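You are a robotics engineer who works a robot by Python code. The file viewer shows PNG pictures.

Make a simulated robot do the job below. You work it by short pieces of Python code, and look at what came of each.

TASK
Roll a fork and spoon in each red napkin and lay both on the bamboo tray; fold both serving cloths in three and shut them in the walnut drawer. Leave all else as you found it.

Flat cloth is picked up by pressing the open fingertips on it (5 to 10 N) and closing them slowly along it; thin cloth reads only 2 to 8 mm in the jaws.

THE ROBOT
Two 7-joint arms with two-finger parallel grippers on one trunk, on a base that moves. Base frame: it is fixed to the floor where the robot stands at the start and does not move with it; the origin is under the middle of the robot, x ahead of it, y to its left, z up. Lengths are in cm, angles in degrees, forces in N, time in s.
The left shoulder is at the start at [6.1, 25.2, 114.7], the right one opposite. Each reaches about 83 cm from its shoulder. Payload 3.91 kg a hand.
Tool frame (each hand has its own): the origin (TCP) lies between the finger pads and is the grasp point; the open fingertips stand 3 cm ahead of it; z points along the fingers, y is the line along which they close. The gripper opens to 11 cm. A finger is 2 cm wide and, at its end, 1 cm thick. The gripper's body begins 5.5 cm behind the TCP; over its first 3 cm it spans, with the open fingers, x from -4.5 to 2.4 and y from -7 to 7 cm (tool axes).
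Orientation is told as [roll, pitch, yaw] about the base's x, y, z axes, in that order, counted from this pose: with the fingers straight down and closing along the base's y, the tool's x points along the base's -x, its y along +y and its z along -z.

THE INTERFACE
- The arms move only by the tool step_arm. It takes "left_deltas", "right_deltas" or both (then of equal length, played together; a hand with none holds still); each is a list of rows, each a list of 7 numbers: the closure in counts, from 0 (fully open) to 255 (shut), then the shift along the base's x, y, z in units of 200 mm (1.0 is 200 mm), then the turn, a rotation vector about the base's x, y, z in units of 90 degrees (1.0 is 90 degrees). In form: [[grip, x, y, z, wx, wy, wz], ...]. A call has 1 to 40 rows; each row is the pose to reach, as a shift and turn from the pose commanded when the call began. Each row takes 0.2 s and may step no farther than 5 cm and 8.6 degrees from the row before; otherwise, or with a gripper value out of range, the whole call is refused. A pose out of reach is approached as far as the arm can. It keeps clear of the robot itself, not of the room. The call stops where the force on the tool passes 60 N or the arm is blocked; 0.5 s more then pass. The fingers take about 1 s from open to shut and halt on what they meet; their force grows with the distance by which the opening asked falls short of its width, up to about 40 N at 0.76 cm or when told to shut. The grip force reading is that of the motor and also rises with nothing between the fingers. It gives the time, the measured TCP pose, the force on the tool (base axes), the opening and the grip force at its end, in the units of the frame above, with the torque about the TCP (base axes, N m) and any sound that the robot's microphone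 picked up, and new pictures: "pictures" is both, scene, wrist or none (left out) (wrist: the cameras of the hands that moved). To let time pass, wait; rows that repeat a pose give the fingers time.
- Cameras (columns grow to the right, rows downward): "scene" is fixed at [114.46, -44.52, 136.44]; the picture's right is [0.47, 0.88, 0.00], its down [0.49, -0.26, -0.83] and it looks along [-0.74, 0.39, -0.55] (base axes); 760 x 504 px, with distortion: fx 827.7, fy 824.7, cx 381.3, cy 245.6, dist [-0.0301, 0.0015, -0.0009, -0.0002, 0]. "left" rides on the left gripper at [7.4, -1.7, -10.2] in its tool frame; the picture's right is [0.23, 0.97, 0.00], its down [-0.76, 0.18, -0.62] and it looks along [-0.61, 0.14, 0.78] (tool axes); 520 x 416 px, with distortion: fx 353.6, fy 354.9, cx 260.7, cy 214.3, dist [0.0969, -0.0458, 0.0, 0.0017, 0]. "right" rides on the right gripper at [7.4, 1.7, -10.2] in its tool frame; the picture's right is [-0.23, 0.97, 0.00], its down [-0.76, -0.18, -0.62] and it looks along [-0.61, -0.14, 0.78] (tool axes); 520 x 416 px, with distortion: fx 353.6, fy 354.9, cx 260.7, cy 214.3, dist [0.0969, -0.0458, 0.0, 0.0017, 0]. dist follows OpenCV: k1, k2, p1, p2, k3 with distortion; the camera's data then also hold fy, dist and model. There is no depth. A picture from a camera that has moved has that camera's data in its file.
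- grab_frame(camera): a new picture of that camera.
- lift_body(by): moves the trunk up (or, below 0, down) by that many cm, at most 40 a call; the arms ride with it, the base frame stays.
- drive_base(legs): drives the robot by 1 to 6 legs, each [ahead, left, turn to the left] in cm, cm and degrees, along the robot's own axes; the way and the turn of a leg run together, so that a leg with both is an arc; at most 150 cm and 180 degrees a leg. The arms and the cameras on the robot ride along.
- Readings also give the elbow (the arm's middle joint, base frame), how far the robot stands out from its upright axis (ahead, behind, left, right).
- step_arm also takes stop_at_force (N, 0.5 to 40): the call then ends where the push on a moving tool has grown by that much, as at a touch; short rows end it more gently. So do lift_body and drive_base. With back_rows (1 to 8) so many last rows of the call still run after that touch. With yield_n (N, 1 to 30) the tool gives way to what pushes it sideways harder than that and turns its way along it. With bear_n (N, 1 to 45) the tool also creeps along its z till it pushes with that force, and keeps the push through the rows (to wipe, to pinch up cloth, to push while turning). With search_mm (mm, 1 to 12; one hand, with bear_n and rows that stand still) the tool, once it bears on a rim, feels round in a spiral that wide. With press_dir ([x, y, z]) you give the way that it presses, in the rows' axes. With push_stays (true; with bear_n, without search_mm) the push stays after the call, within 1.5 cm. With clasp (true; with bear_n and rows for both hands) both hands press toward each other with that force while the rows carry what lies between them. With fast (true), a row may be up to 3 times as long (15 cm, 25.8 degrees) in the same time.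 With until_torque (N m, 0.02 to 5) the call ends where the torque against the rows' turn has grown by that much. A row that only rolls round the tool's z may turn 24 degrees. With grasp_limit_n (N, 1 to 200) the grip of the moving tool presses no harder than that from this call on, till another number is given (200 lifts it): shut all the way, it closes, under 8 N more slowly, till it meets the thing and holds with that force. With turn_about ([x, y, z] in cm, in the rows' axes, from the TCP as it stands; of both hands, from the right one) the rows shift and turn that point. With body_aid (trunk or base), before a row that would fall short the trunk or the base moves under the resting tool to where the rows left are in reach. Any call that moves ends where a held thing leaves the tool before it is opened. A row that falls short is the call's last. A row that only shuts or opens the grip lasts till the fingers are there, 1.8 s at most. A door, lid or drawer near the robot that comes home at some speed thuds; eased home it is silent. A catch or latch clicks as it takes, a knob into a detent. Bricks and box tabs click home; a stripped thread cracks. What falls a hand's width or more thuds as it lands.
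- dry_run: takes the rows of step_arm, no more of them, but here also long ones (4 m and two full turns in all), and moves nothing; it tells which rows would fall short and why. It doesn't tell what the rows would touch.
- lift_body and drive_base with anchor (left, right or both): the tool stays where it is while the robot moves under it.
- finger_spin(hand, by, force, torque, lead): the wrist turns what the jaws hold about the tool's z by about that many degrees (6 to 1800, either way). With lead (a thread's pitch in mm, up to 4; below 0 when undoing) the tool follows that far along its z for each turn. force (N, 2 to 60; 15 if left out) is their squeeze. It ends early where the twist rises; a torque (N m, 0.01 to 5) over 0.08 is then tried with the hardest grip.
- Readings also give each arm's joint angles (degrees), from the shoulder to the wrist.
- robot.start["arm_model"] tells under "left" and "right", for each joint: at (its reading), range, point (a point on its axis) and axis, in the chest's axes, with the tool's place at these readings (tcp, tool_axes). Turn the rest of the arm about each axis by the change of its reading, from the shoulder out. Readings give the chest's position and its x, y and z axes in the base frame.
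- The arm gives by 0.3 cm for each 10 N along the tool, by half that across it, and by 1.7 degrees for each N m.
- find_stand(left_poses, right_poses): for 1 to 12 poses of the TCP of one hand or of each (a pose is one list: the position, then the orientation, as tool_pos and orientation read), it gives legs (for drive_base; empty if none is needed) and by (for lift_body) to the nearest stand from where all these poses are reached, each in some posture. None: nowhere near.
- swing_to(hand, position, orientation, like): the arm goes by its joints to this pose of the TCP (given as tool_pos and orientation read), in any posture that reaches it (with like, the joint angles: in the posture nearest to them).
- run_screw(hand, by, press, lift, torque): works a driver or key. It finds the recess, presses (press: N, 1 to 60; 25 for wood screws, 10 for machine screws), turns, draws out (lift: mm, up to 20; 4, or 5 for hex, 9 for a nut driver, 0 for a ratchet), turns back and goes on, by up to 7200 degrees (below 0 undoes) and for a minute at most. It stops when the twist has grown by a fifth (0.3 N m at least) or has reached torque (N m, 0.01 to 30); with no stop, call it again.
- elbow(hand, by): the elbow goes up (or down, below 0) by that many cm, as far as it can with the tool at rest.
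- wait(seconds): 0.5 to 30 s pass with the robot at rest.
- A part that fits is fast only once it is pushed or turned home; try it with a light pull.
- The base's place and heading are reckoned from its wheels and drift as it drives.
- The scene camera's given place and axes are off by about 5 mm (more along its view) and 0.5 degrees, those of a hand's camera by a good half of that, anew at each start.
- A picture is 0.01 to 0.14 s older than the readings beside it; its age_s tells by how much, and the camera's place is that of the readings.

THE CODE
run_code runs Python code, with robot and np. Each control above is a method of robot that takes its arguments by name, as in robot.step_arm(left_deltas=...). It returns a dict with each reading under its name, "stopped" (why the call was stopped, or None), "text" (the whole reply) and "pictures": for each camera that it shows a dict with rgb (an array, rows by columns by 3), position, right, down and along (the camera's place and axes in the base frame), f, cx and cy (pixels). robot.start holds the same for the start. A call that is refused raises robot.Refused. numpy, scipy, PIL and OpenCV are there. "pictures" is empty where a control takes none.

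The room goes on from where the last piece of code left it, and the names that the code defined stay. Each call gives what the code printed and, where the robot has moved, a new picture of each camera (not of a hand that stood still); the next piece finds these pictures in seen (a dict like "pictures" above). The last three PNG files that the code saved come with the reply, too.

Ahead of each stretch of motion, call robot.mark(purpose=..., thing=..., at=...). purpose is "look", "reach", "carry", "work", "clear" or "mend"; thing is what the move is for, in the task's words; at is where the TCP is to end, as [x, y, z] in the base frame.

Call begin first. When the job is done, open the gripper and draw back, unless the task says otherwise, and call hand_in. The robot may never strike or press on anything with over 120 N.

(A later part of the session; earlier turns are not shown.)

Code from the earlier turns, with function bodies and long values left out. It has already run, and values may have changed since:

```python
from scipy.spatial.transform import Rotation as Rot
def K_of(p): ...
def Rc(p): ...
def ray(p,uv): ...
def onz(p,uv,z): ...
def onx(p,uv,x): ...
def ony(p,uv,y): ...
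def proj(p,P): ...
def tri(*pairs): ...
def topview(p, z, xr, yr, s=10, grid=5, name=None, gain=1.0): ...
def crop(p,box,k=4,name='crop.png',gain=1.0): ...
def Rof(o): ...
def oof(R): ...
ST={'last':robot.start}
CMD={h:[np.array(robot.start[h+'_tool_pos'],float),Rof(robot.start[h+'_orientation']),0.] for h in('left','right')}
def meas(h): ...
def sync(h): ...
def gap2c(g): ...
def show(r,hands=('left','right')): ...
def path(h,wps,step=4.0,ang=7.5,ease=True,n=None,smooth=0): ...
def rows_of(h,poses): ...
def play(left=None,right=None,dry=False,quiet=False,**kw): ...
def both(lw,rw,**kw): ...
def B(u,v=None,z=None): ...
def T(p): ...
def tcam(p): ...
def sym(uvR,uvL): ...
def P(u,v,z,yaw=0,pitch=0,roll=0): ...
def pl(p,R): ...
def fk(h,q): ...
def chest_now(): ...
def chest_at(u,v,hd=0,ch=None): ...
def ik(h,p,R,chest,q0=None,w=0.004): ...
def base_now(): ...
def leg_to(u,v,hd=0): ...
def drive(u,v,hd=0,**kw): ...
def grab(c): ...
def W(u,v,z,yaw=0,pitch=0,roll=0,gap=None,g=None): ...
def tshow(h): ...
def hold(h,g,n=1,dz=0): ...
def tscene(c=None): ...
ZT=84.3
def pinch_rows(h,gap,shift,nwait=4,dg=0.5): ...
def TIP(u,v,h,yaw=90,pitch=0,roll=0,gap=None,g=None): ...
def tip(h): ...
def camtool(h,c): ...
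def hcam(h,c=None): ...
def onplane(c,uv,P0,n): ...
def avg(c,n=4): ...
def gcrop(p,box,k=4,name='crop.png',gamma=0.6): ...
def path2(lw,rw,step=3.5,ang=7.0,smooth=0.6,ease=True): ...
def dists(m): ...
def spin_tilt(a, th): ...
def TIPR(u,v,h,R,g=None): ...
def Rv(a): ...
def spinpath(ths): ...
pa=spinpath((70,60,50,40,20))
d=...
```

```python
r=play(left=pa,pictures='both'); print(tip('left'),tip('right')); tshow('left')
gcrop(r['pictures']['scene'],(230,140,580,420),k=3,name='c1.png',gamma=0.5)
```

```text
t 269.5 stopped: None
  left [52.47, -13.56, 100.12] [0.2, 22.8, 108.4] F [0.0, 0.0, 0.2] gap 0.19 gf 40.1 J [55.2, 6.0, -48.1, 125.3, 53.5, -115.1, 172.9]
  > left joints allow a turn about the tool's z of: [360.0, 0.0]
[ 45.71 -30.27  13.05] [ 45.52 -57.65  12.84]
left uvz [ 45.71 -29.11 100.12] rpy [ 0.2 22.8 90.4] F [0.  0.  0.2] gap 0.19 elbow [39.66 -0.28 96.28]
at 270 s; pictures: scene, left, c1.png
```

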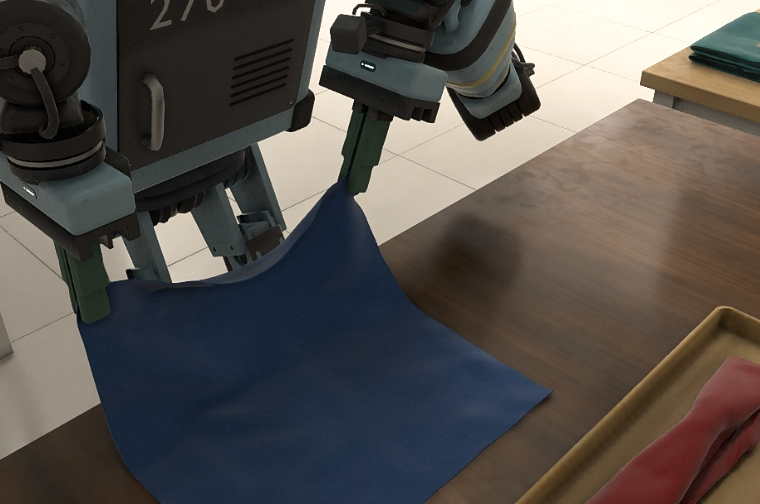

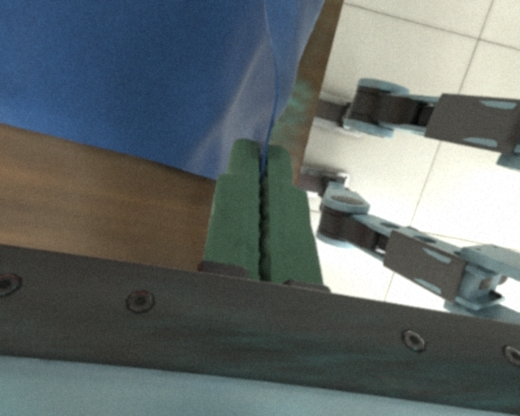

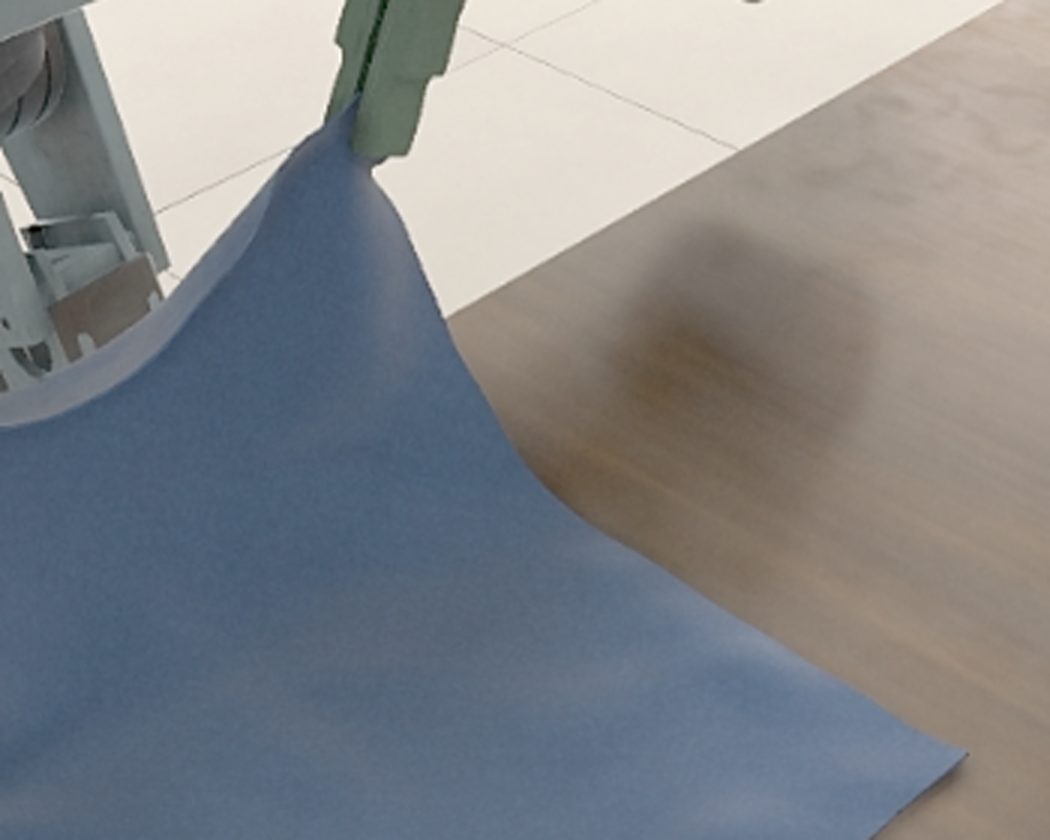

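```python
chn=chest_now(); q=np.array(ST['last']['left_joint angles'])
qhi=np.array([110,15,-105,110,80,-80,150.])
for yaw in(450,435,420):
    for u,h,th,a in[(45.6,13,10,0),(50,8,10,8),(54,1.3,10,15)]:
        p,R,_=TIPR(u,-28.5,h,Rv(a)@spin_tilt(yaw,th)); print(yaw,u,*ik('left',p,R,chn,q0=qhi))
```

```text
450 45.6 [ 155.   -7. -137.  122.  134.  -21.  170.] 0.0 [ 41.  -8. 144.]
450 50 [ 130.    6. -128.  107.  117.  -42.  170.] 0.0 [ 49.  -0. 132.]
450 54 [ 95.  14. -99.  88.  95. -72. 163.] 0.0 [ 50.   4. 114.]
435 45.6 [  72.   10.  -62.  122.   65. -113.  170.] 0.0 [ 45.   2. 103.]
435 50 [103.  18. -98. 107.  91. -72. 164.] 0.0 [ 50.   6. 118.]
435 54 [ 94.  14. -99.  88.  95. -72. 148.] 0.0 [ 50.   4. 114.]
420 45.6 [109.  18. -96. 122.  86. -75. 165.] 0.0 [ 50.   6. 122.]
420 50 [103.  18. -98. 107.  91. -72. 149.] 0.0 [ 50.   6. 118.]
420 54 [ 94.  14. -98.  88.  95. -73. 133.] 0.0 [ 50.   4. 113.]
at 270 s; pictures: none, as the robot has not moved
```

```python
sync('left')
r=play(left=path('left',[TIPR(45.8,-29.6,12.9,spin_tilt(62,14))]),quiet=True); tshow('left')
if T(r['left_elbow'])[2]<116:
    r=robot.elbow(hand='left',by=float(122-T(r['left_elbow'])[2])); show(r,('left',)); sync('left'); tshow('left')
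r=play(left=path('left',[TIPR(45.6,-26.0,12.9,spin_tilt(62,12))],step=0.3,ease=False),stop_at_force=1.6,pictures='both'); print(tip('left'),tip('right')); tshow('left'); tshow('right')
```

```text
left uvz [ 45.84 -28.82 100.11] rpy [-6.6 12.5 61. ] F [-0.35 -0.1  -0.3 ] gap 0.19 elbow [ 46.24   3.47 104.9 ]
t 272.9 stopped: None
  left [52.49, -13.29, 100.1] [-6.7, 12.4, 79.1] F [-0.1, 0.1, -0.1] gap 0.19 gf 39.8 J [109.4, 18.4, -97.1, 122.1, 84.7, -69.8, 166.3]
left uvz [ 45.81 -28.86 100.1 ] rpy [-6.7 12.4 61.1] F [-0.06  0.13 -0.1 ] gap 0.19 elbow [ 50.13   6.12 122.11]
t 275.1 stopped: stopped in row 8 (left hand): the force on the tool changed by as much as was asked; the commanded pose now lies on the row's line, as far along as the tool got
  left [51.86, -11.61, 100.16] [-6.5, 11.4, 79.4] F [0.4, -1.1, -0.4] gap 0.19 gf 39.7 J [110.5, 21.0, -98.0, 124.5, 84.9, -70.1, 166.2]
  > left joints allow a turn about the tool's z of: [330.0, -10.0]
  > stopped in row 8 (left hand): the force on the tool changed by as much as was asked; the commanded pose now lies on the row's line, as far along as the tool got
[ 45.75 -27.75  12.94] [ 45.52 -57.62  12.85]
left uvz [ 45.73 -27.07 100.16] rpy [-6.5 11.4 61.4] F [ 0.04 -1.17 -0.4 ] gap 0.19 elbow [ 49.78   7.58 122.6 ]
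right uvz [ 45.48 -57.57 100.15] rpy [-0.8  1.  90.3] F [-0.1   0.98  0.  ] gap 0.19 elbow [ 29.37 -83.04 124.79]
at 275 s; pictures: scene, left
```

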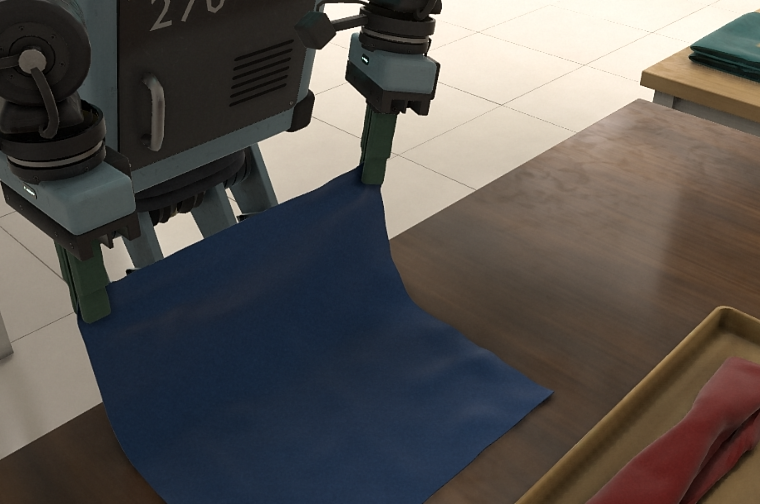

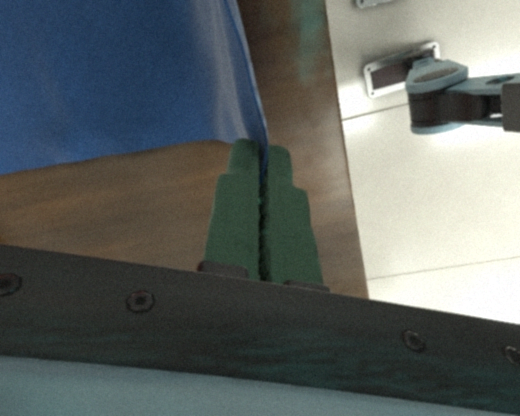

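```python
robot.mark(purpose="work",thing="blue serving cloth",at=[float(x) for x in B(54.3,-57.6,88.3)])
way=[(46.5,10.3,3,64),(49.5,8.2,9,69),(52.5,4.8,15,75),(54.3,1.3,20,78)]
m=path2([TIPR(u,-27.95,h+0.1,Rv(a)@spin_tilt(y,10)) for u,h,a,y in way],[TIP(u-0.1,-57.6,h,90,0,a) for u,h,a,y in way],step=2.0,smooth=0.5)
print(dists(m)); d=play(**m,dry=True)
if 'every row' in d['text']:
    r=play(**m,pictures='both'); print(tip('left'),tip('right')); tshow('left')
    s=tscene(); topview(s,ZT+0.6,(40,78),(-64,-22),s=22,name='t1.png',grid=2,gain=1.8)
```

```text
[29.7 29.7 29.7 29.7 29.7 29.7 29.7 29.7 29.7 29.7]
10 rows: every row is in reach
t 277.7 stopped: None
  left [61.03, -8.99, 88.45] [18.1, 13.3, 99.5] F [-0.1, -0.8, 0.0] gap 0.19 gf 40.0 J [94.7, 13.3, -99.3, 83.0, 101.9, -74.4, 145.5]
  right [70.46, -37.73, 88.26] [19.0, 0.8, 108.6] F [-0.6, 0.4, 0.2] gap 0.19 gf 40.0 J [111.0, 48.7, -122.1, 97.3, 102.6, -74.7, -47.5]
  > left joints allow a turn about the tool's z of: [310.0, -30.0]
  > right joints allow a turn about the tool's z of: [220.0, -120.0]
[ 54.25 -27.92   1.37] [ 54.38 -57.71   1.12]
left uvz [ 55.26 -27.41  88.45] rpy [18.1 13.3 81.5] F [-0.34 -0.73  0.  ] gap 0.19 elbow [ 49.72   3.2  113.71]
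at 278 s; pictures: scene, right, left, t1.png
```

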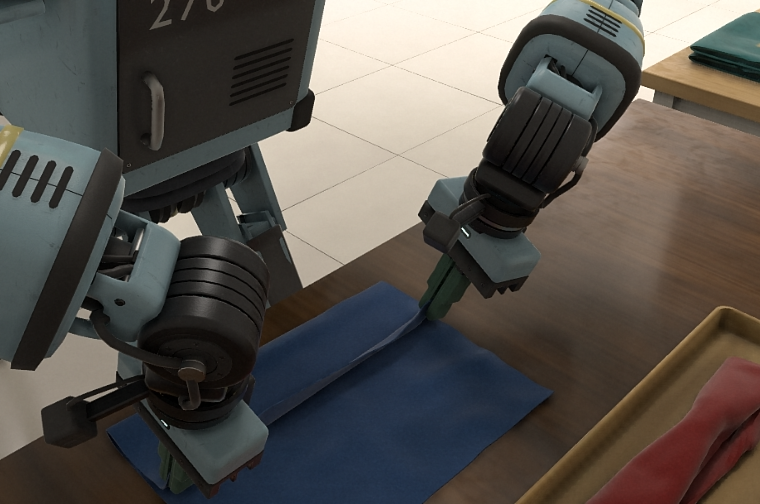

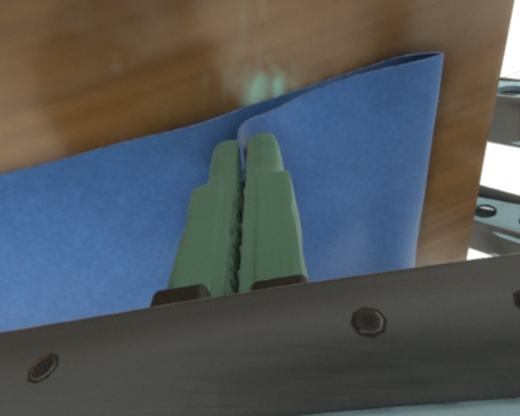

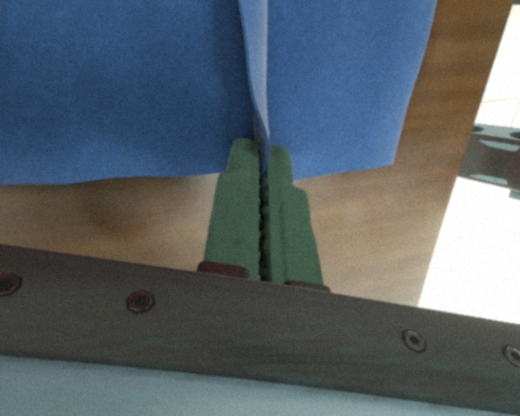

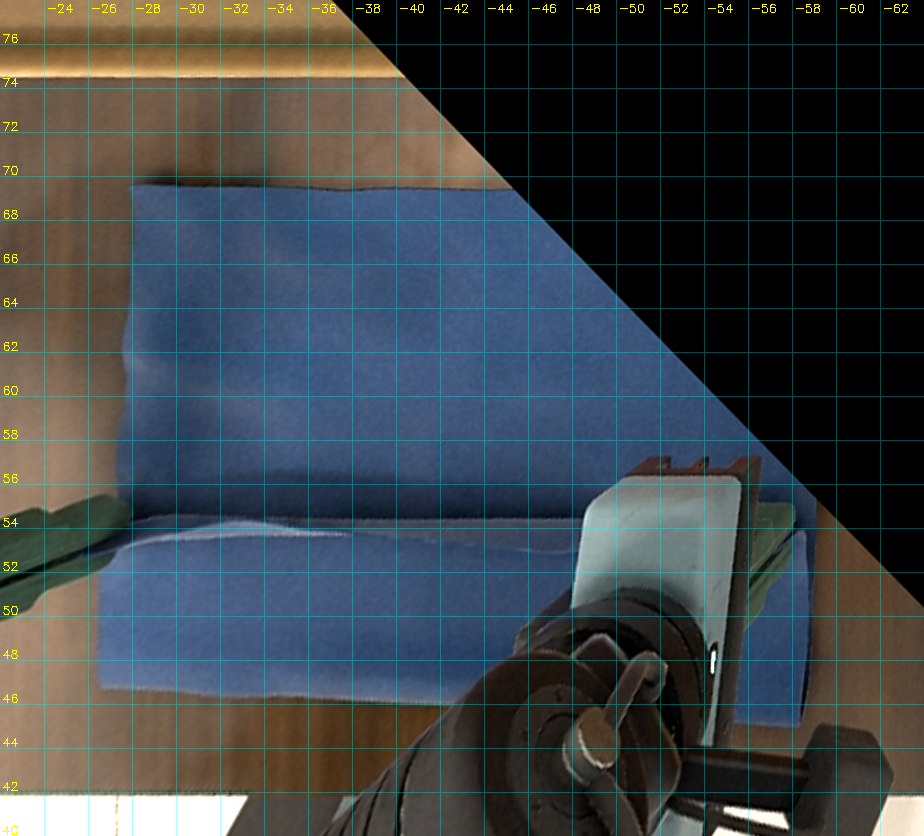

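```python
r=play(left=hold('left',gap2c(2.4),1),right=hold('right',gap2c(2.4),1),quiet=True)
robot.mark(purpose="reach",thing="blue serving cloth",at=[float(x) for x in B(67.2,-29.3,87.4)])
m=path2([TIPR(57.5,-27.9,2.6,Rv(18)@spin_tilt(80,9)),TIPR(62,-28.5,5,Rv(8)@spin_tilt(85,4)),TIPR(66.5,-29.2,5.5,spin_tilt(90,0),g=gap2c(3))],
        [TIP(57.5,-57.6,2.4,90,0,18),TIP(62,-57.8,5,90,0,8),TIP(66.5,-58,5.5,90,0,0,gap=3)],step=2.2,smooth=0.5)
d=play(**m,dry=True)
if 'every row' in d['text']:
    r=play(**m,pictures='both'); print(tip('left'),tip('right')); tshow('left')
    topview(hcam('left',r['pictures']['left']),84.5,(48,76),(-40,-18),s=30,name='t1.png',grid=1)
    topview(hcam('right',r['pictures']['right']),84.5,(48,76),(-66,-40),s=30,name='t2.png',grid=1)
```

```text
8 rows: every row is in reach
t 281.1 stopped: None
  left [72.25, -7.23, 92.76] [0.4, -0.3, 107.8] F [-0.4, 0.0, 0.0] gap 2.99 gf 0.1 J [104.4, 1.3, -103.6, 65.5, 93.2, -76.7, 153.9]
  right [81.35, -34.61, 92.69] [-0.9, 1.0, 108.3] F [-0.2, -0.2, 0.1] gap 2.9 gf 0.0 J [115.3, 45.5, -119.0, 88.6, 95.1, -66.8, -49.4]
  > left joints allow a turn about the tool's z of: [320.0, -20.0]
  > right joints allow a turn about the tool's z of: [220.0, -120.0]
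[ 66.46 -29.19   5.46] [ 66.72 -58.11   5.39]
left uvz [ 66.48 -29.2   92.76] rpy [ 0.4 -0.3 89.8] F [-0.38  0.12  0.  ] gap 2.99 elbow [ 50.84  -3.68 118.9 ]
at 281 s; pictures: scene, right, left, t1.png, t2.png
```

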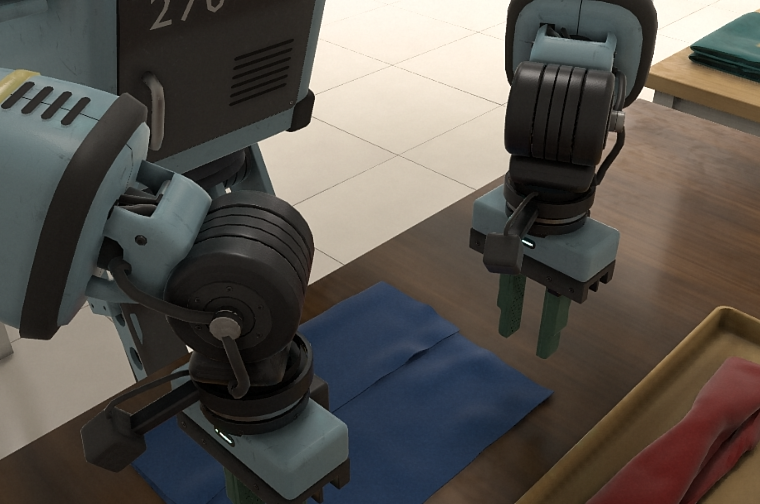

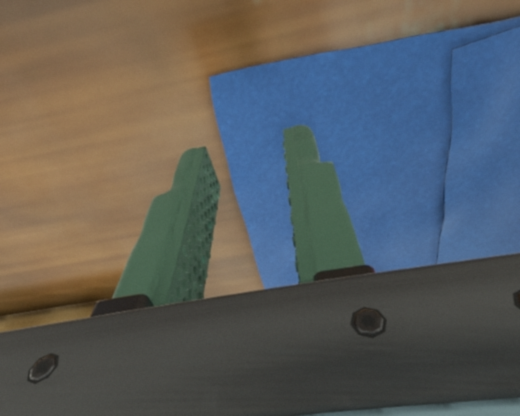

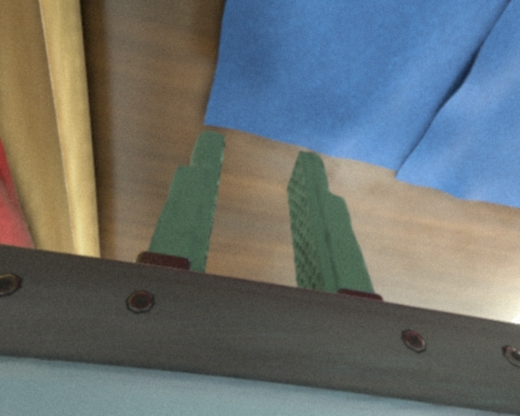

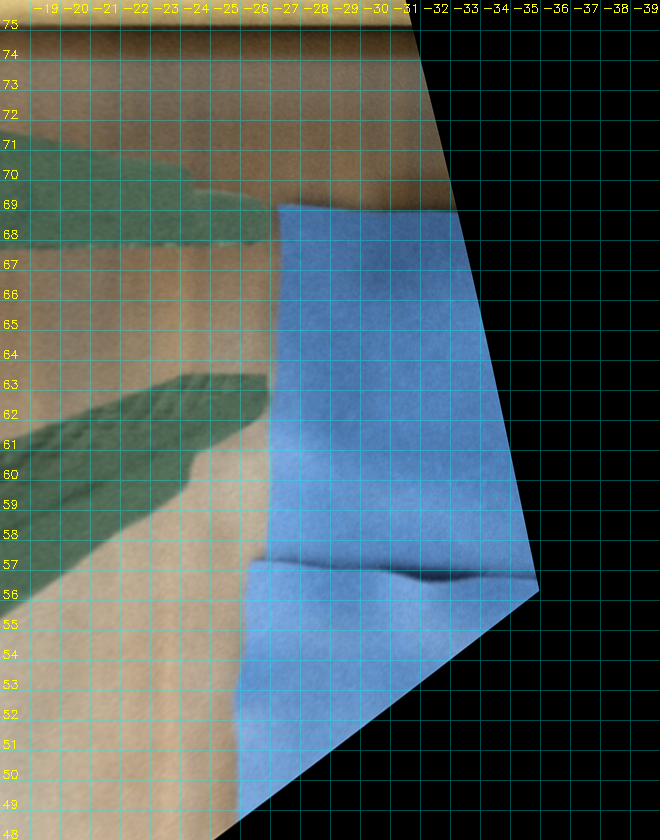

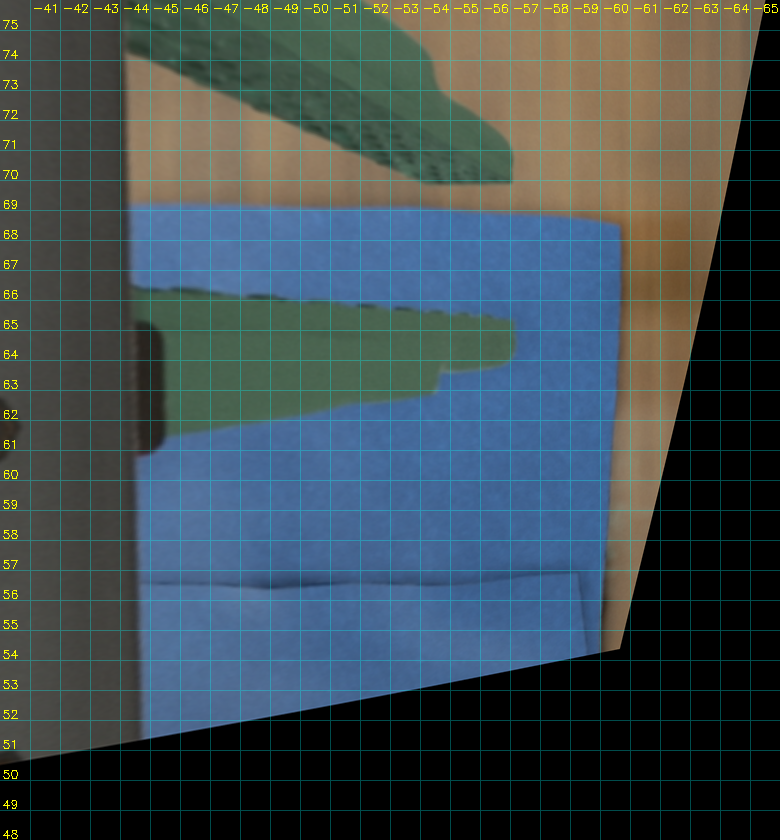

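```python
chn=chest_now(); qL=np.array(ST['last']['left_joint angles']); qR=np.array(ST['last']['right_joint angles'])
for u,h,a,y in[(58,7.3,-15,80),(52.5,4.8,-30,68),(50,1.8,-40,60),(46,3,-40,60)]:
    p,R,_=TIPR(u,-28,h,Rv(a)@spin_tilt(y,0)); qL,e,el=ik('left',p,R,chn,q0=qL); print('L',qL,e,el)
    p,R,_=TIP(u,-58.6,h,90,0,a); qR,e,el=ik('right',p,R,chn,q0=qR); print('R',qR,e,el)
r=play(**both([W(67.05,-28.7,87.9,90,0,gap=3.0)],[W(66.55,-59.3,87.8,90,0,gap=3.0)],step=2.5),quiet=True)
robot.mark(purpose="work",thing="blue serving cloth",at=[float(x) for x in B(48,-28,88.3)])
r=play(left=pinch_rows('left',3.0,(-1.2,0,0)),right=pinch_rows('right',3.0,(-1.2,0,0)),bear_n=7); tshow('left'); tshow('right')
m=both([TIP(65.6,-28.7,1.8),TIP(64.6,-28.7,3.8,90,0,-3)],[TIP(65.1,-59.3,1.8),TIP(64.2,-59.2,3.8,90,0,-3)],step=1.8)
r=play(**m,pictures='both'); sync('left'); sync('right'); print(tip('left'),tip('right'))
```

```text
L [ 92.  13. -89. 103.  60. -91. 170.] 0.0 [ 50.   3. 113.]
R [ 118.   65. -119.  122.   70.  -64.  -28.] 0.0 [ 34. -81. 123.]
L [  82.   12.  -93.  118.   35. -102.  170.] 0.0 [ 48.   2. 107.]
R [ 108.   76. -122.  139.   34.  -61.   -9.] 0.0 [ 28. -84. 120.]
L [  79.    9. -104.  120.   19. -105.  170.] 0.0 [ 47.   1. 105.]
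R [  96.   78. -127.  142.    3.  -61.    6.] 0.0 [ 26. -84. 118.]
L [  75.    8. -103.  126.   16. -113.  170.] 0.2 [ 45.  -0. 103.]
R [  98.   84. -133.  142.   -3.  -52.    6.] 3.1 [ 23. -85. 118.]
t 285.4 stopped: None
  left [71.49, -6.97, 87.41] [0.1, -0.2, 107.9] F [0.8, 0.4, 6.1] gap 0.22 gf 17.5 J [98.8, 1.2, -105.1, 64.1, 88.8, -72.8, 154.1]
  right [80.74, -36.1, 87.3] [-1.1, 0.9, 108.3] F [0.5, 0.3, 7.8] gap 0.0 gf 30.8 J [110.0, 45.8, -121.0, 87.1, 92.2, -60.8, -49.7]
  > left joints allow a turn about the tool's z of: [320.0, -20.0]
  > right joints allow a turn about the tool's z of: [220.0, -120.0]
left uvz [ 65.84 -28.72  87.41] rpy [ 0.1 -0.2 89.9] F [0.88 0.13 6.1 ] gap 0.22 elbow [ 50.5  -3.8 115.6]
right uvz [ 65.63 -59.28  87.3 ] rpy [-1.1  0.9 90.3] F [0.57 0.13 7.8 ] gap 0.0 elbow [ 42.71 -74.01 120.99]
t 286.9 stopped: None
  left [70.17, -7.38, 90.77] [-2.7, -0.2, 107.8] F [-0.3, -0.2, -0.1] gap 0.22 gf 17.1 J [102.7, 4.6, -104.2, 74.4, 86.6, -74.0, 161.1]
  right [79.15, -36.61, 90.79] [-2.8, -0.1, 108.0] F [0.1, -0.7, -0.3] gap 0.0 gf 30.7 J [114.3, 51.0, -120.0, 95.8, 90.0, -63.0, -45.9]
  > left joints allow a turn about the tool's z of: [330.0, -10.0]
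  > right joints allow a turn about the tool's z of: [210.0, -120.0]
[ 64.6  -28.69   3.47] [ 64.11 -59.27   3.49]
at 288 s; pictures: scene, right, left
```

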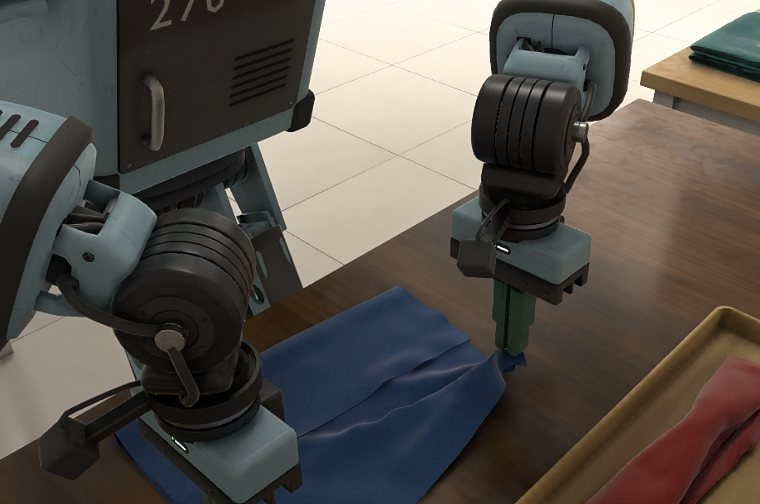

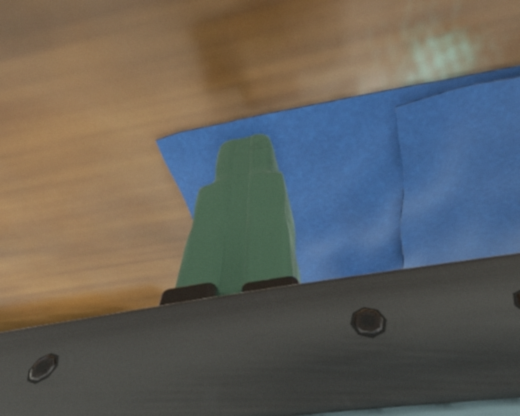

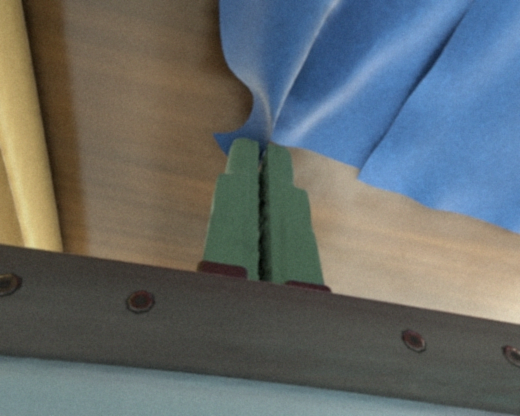

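```python
s=tscene(); topview(s,ZT+0.4,(40,78),(-64,-22),s=22,name='t1.png',grid=2,gain=1.8)
topview(hcam('right'),84.5,(48,76),(-66,-40),s=30,name='t2.png',grid=1)
gcrop(grab('left'),(170,0,430,240),k=4,name='c2.png',gamma=0.9)
```

```text
at 294 s; pictures: t1.png, t2.png, c2.png
```

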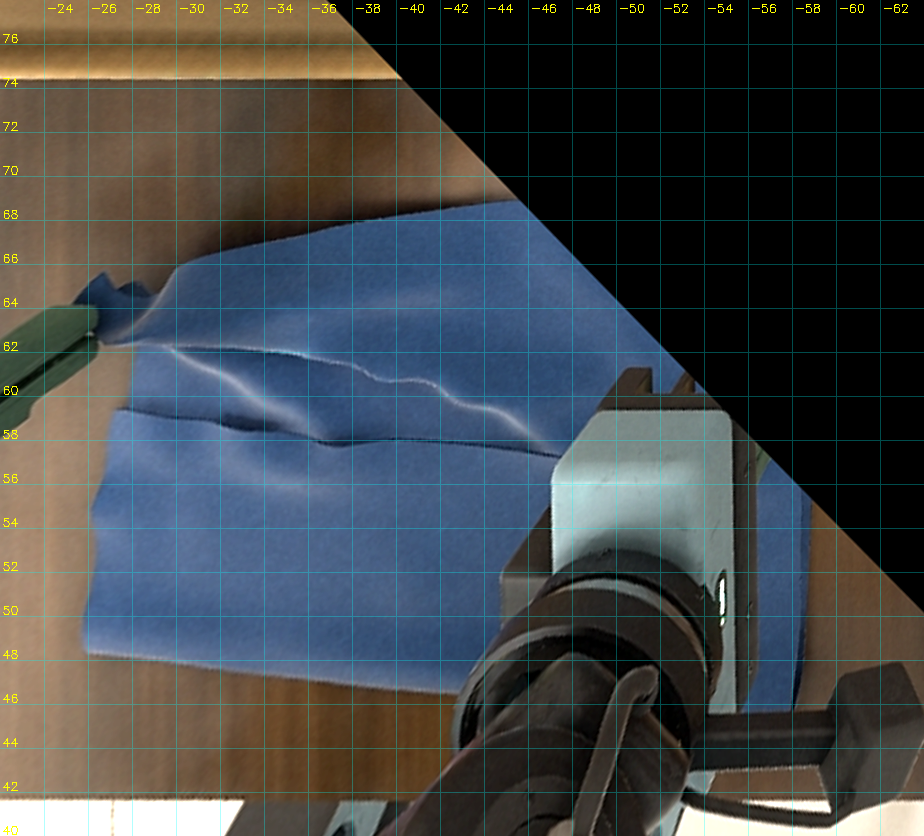

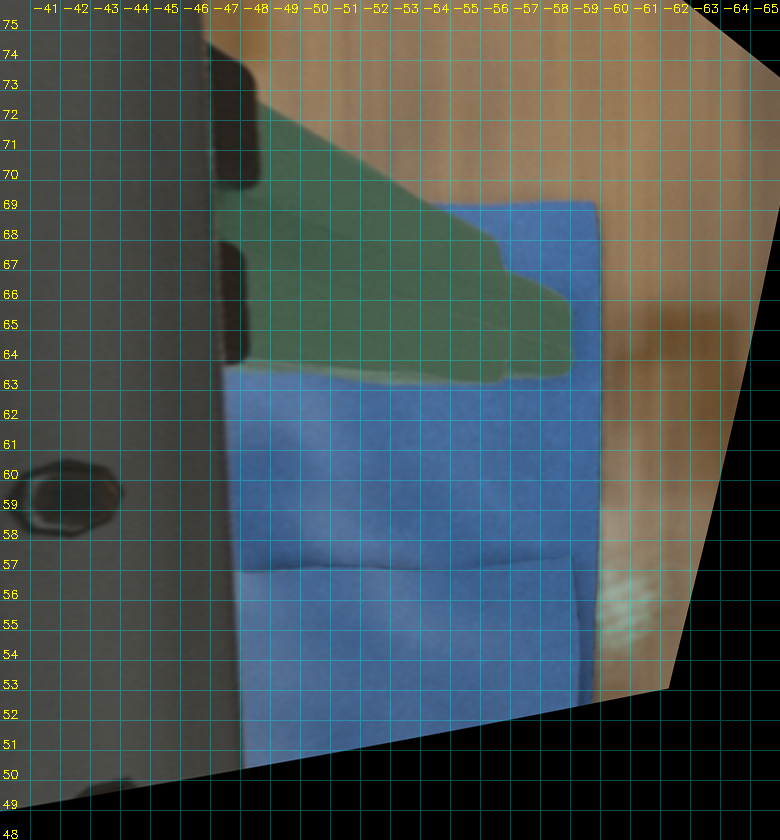

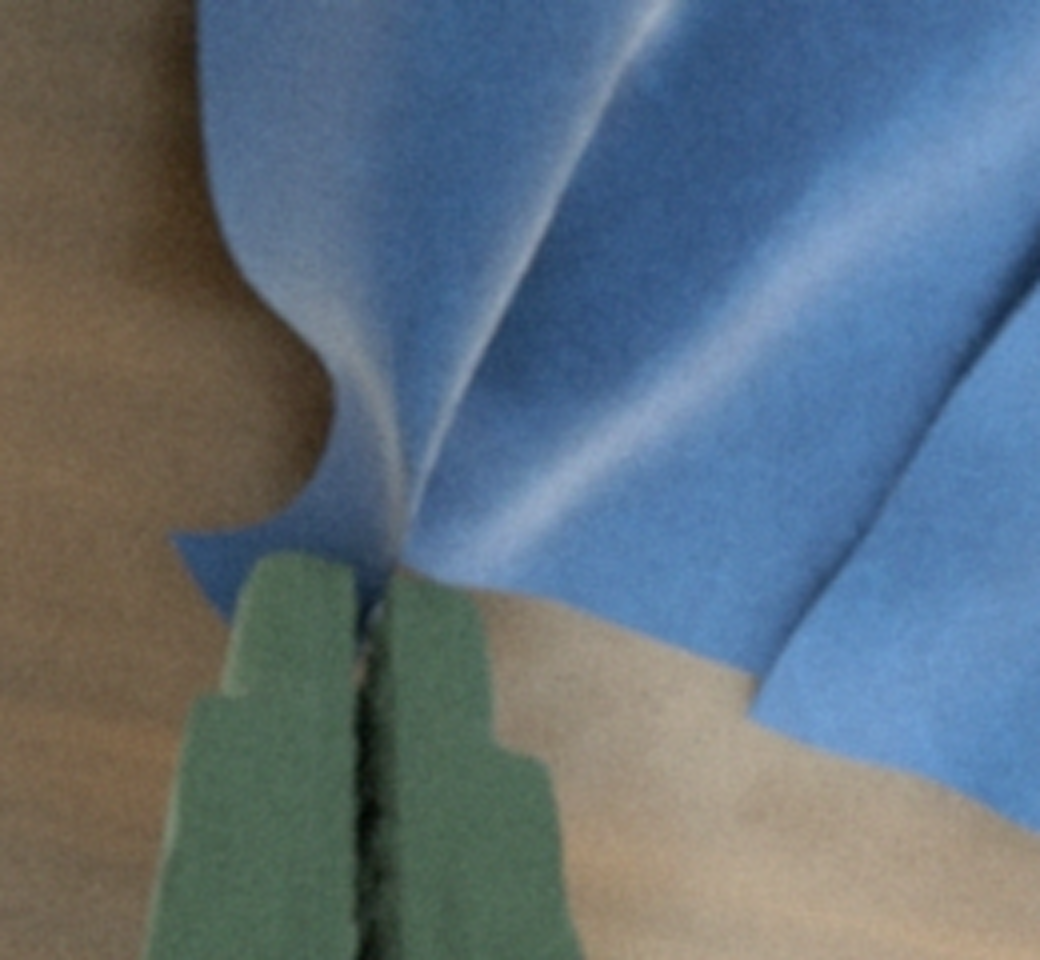

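```python
robot.mark(purpose="mend",thing="blue serving cloth",at=[float(x) for x in B(66.1,-58.5,87.3)])
r=play(right=path('right',[TIP(66.1,-58.5,2.0,gap=4.6),TIP(66.1,-58.5,0.6)],step=1.2),quiet=True); T0=np.array(r['right_ft_torque']); F0=np.array(r['right_force']); tshow('right')
r=play(right=hold('right',CMD['right'][2],6),bear_n=8.5,push_stays=True); tshow('right')
print('dT (table axes)',T(np.array(r['right_ft_torque'])-T0),'dF',T(np.array(r['right_force'])-F0))
```

```text
right uvz [ 65.97 -58.51  87.9 ] rpy [ 0.2  0.2 90. ] F [-0.03 -0.1   0.7 ] gap 4.62 elbow [ 43.16 -73.54 121.18]
t 298.1 stopped: None
  right [80.88, -35.24, 87.32] [-0.2, 0.2, 108.0] F [-1.9, -1.9, 9.5] gap 4.61 gf 0.1 J [109.7, 44.5, -120.3, 85.6, 94.0, -61.4, -50.2]
  > right joints allow a turn about the tool's z of: [220.0, -120.0]
right uvz [ 66.03 -58.51  87.32] rpy [-0.2  0.2 90. ] F [-2.39 -1.22  9.5 ] gap 4.61 elbow [ 43.33 -73.47 120.79]
dT (table axes) [-0.   -0.17  0.  ] dF [-2.36 -1.12  8.8 ]
at 298 s; pictures: scene, right
```

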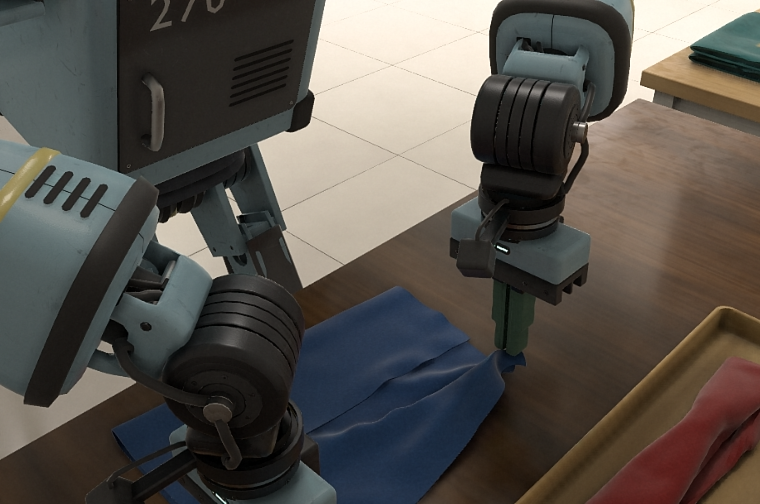

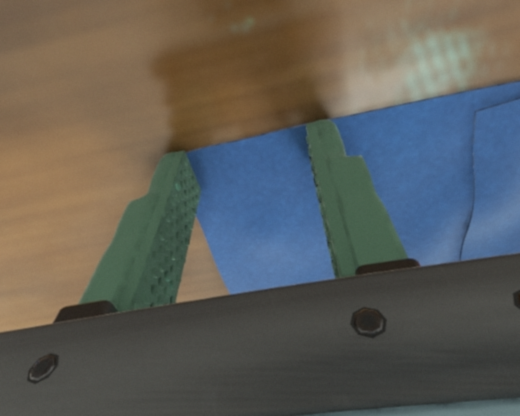

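```python
def cop(h,r,T0,F0):
    """where the push bears, along the closing line (tool y), in cm"""
    R=meas(h)[1]; t=R.T@(np.array(r[h+'_ft_torque'])-T0); f=R.T@(np.array(r[h+'_force'])-F0)
    return round(float((t[0]+0.03*f[1])/f[2]*100),2)
def lean(h,deg,n=4):
    p,R,g=CMD[h]; R2=R@Rot.from_euler('x',deg,degrees=True).as_matrix(); return [(p+3*R[:,2]-3*R2[:,2],R2,g)]*n
print(cop('right',r,T0,F0))
r=play(right=lean('right',0.55),bear_n=9.5,push_stays=True); tshow('right'); print(cop('right',r,T0,F0))
```

```text
-2.7
t 303.6 stopped: None
  right [80.87, -35.25, 87.31] [-0.5, 0.0, 108.0] F [-1.2, -0.2, 10.1] gap 4.61 gf 0.0 J [109.7, 44.8, -120.3, 85.9, 93.6, -61.1, -50.1]
  > right joints allow a turn about the tool's z of: [220.0, -120.0]
right uvz [ 66.02 -58.51  87.31] rpy [-0.5  0.  90. ] F [-1.2   0.18 10.1 ] gap 4.61 elbow [ 43.2  -73.55 120.69]
-0.04
at 304 s; pictures: scene
```

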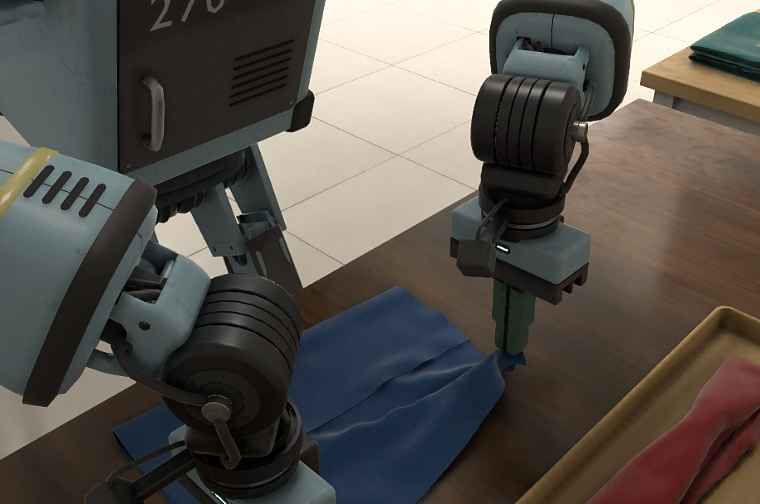

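```python
r=play(right=pinch_rows('right',4.6,(-0.6,0,0),nwait=1),bear_n=9.5,pictures='wrist'); tshow('right')
gcrop(r['pictures']['right'],(130,60,400,260),k=3,name='c2.png',gamma=0.8)
if r['right_finger_gap']>0.1:
    r=play(right=path('right',[TIP(65,-58.6,3.5,90,0,-3)],step=1.5),pictures='both'); sync('right'); print(tip('right'))
    s=tscene(); topview(s,ZT+0.4,(40,78),(-64,-22),s=22,name='t1.png',grid=2,gain=1.8)
    topview(hcam('right'),84.5,(48,76),(-66,-40),s=30,name='t2.png',grid=1)
```

```text
t 312.8 stopped: None
  right [80.39, -35.29, 87.29] [-0.6, 0.1, 108.1] F [1.5, -0.3, 9.5] gap 0.22 gf 39.8 J [109.8, 45.4, -120.2, 87.4, 92.6, -61.1, -48.9]
  > right joints allow a turn about the tool's z of: [220.0, -120.0]
right uvz [ 65.55 -58.4   87.29] rpy [-0.6  0.1 90.1] F [ 1.33 -0.75  9.5 ] gap 0.22 elbow [ 43.01 -73.8  120.8 ]
t 314.9 stopped: None
  right [79.66, -35.82, 90.29] [-2.5, 0.3, 108.1] F [-0.2, 0.1, 0.1] gap 0.22 gf 40.0 J [113.5, 49.2, -119.6, 93.8, 90.4, -63.1, -46.1]
  > right joints allow a turn about the tool's z of: [210.0, -120.0]
[ 64.82 -58.7    2.99]
at 317 s; pictures: scene, right, c2.png, t1.png, t2.png
```

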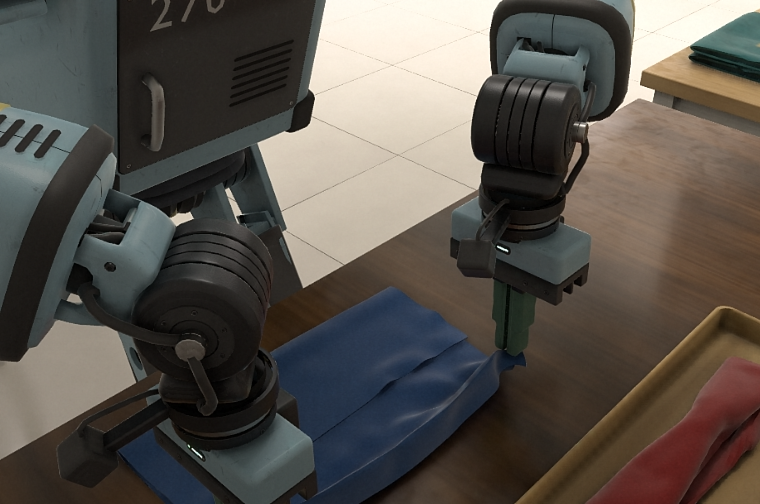

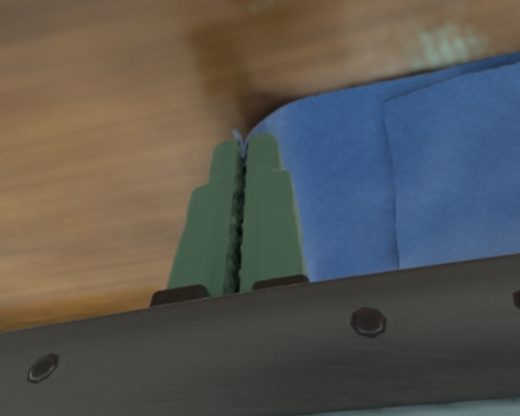

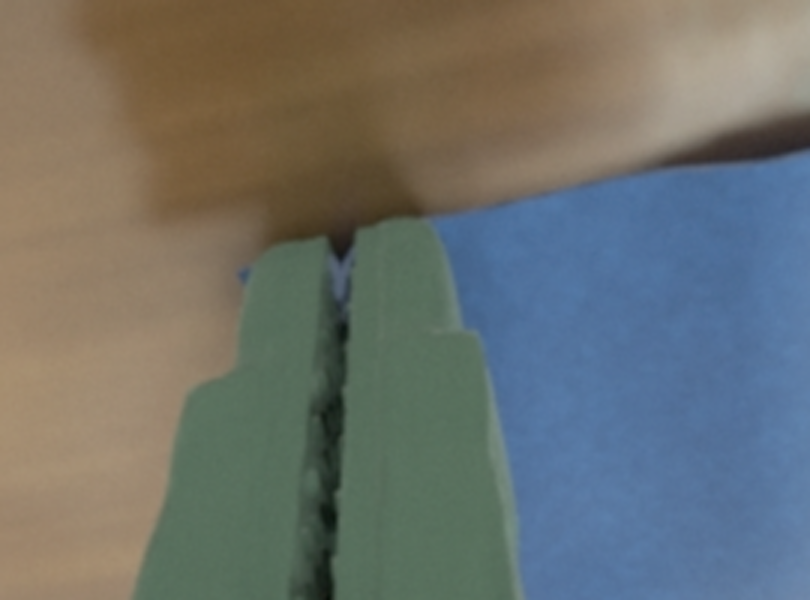

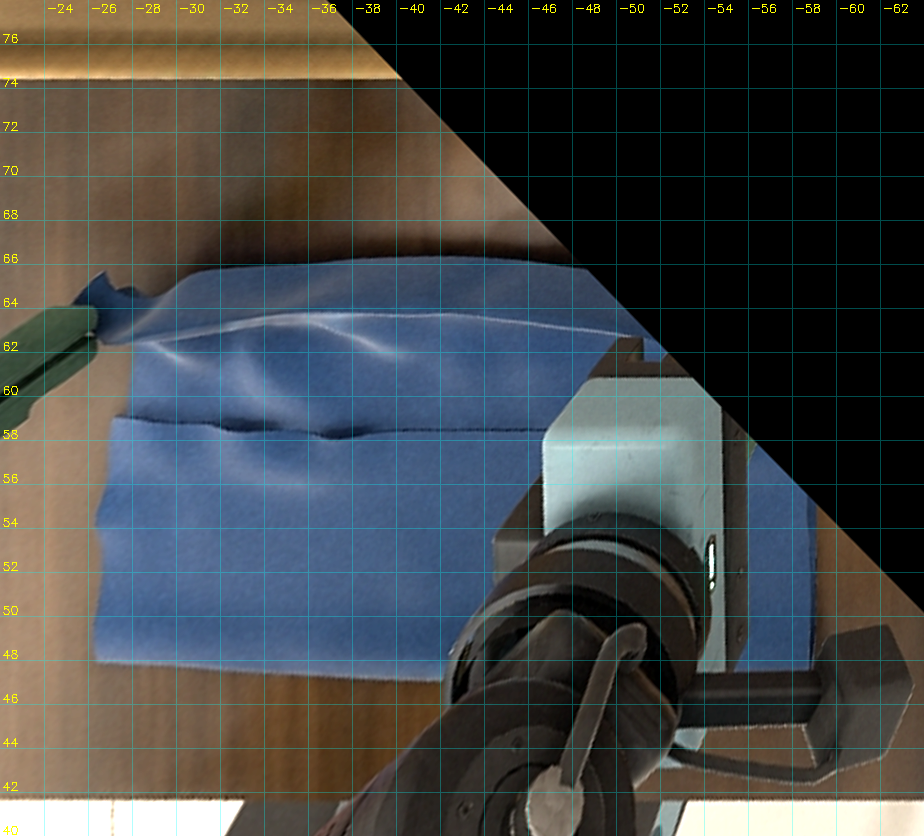

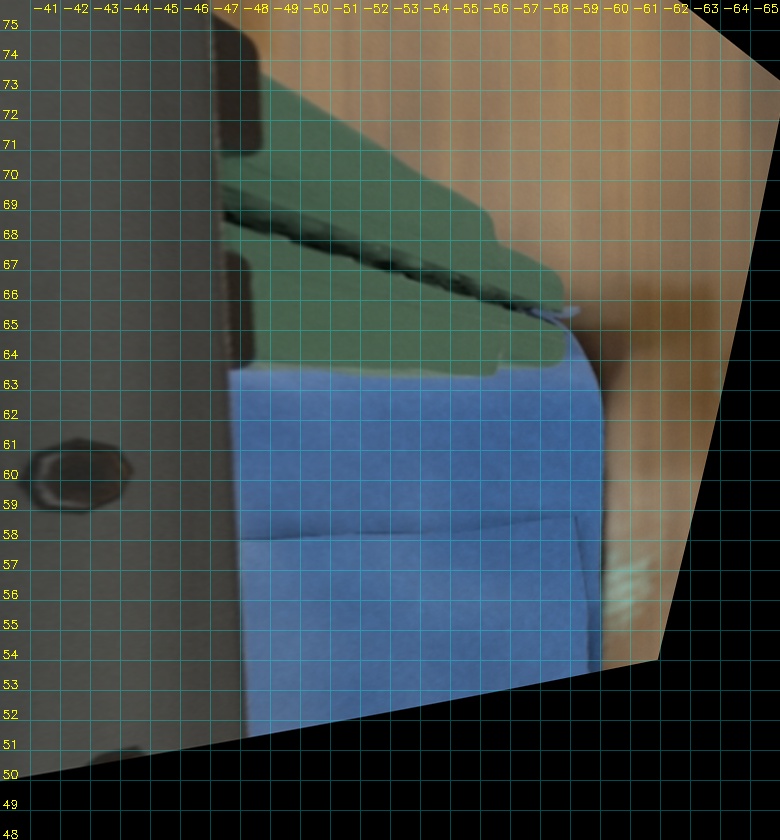

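```python
robot.mark(purpose="work",thing="blue serving cloth",at=[float(x) for x in TIP(53.7,-58.3,1.7,90,0,-42)[0]])
wl=[(63.3,5.5,-8,86,-28.6),(59.5,7.2,-18,78,-28.4),(54.8,5.6,-31,68,-28.1),(52.2,2.0,-42,62,-28.0)]
wr=[(63.3,4.5,-8),(59.8,5.9,-18),(56,4.7,-31),(53.7,1.8,-42)]
m=path2([TIPR(u,v,h,Rv(a)@spin_tilt(y,0)) for u,h,a,y,v in wl],[TIP(u,w[4]-30.0,h,90,0,a) for (u,h,a),w in zip(wr,wl)],step=1.9,ang=5.5,smooth=0.5)
print(dists(m)); d=play(**m,dry=True)
if 'every row' in d['text']:
    r=play(**m,pictures='both'); print(tip('left'),tip('right')); tshow('left'); tshow('right')
    s=tscene(); topview(s,ZT+0.8,(40,70),(-64,-22),s=22,name='t1.png',grid=2,gain=1.8)
```

```text
[30. 30. 30. 30. 30. 30. 30. 30. 30. 30. 30. 30.]
12 rows: every row is in reach
t 321.1 stopped: None
  left [56.31, -11.05, 88.44] [-38.7, -18.0, 86.3] F [-0.1, -0.2, -0.3] gap 0.18 gf 14.8 J [80.9, 10.0, -104.5, 118.9, 18.4, -102.7, 171.5]
  right [67.02, -39.19, 88.33] [-42.3, -0.4, 108.0] F [0.7, 0.2, -0.1] gap 0.24 gf 39.8 J [95.9, 73.7, -123.1, 137.2, 4.5, -60.2, 6.9]
  > left joints allow a turn about the tool's z of: [160.0, -60.0]
  > right joints allow a turn about the tool's z of: [180.0, -190.0]
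[ 52.15 -27.93   1.91] [ 53.65 -57.97   1.81]
left uvz [ 50.14 -27.91  88.44] rpy [-38.7 -18.   68.3] F [-0.16 -0.16 -0.3 ] gap 0.18 elbow [ 47.12   1.31 105.69]
right uvz [ 51.63 -57.98  88.33] rpy [-42.3  -0.4  90. ] F [ 0.73 -0.03 -0.1 ] gap 0.24 elbow [ 28.91 -83.18 117.32]
at 321 s; pictures: scene, right, left, t1.png
```

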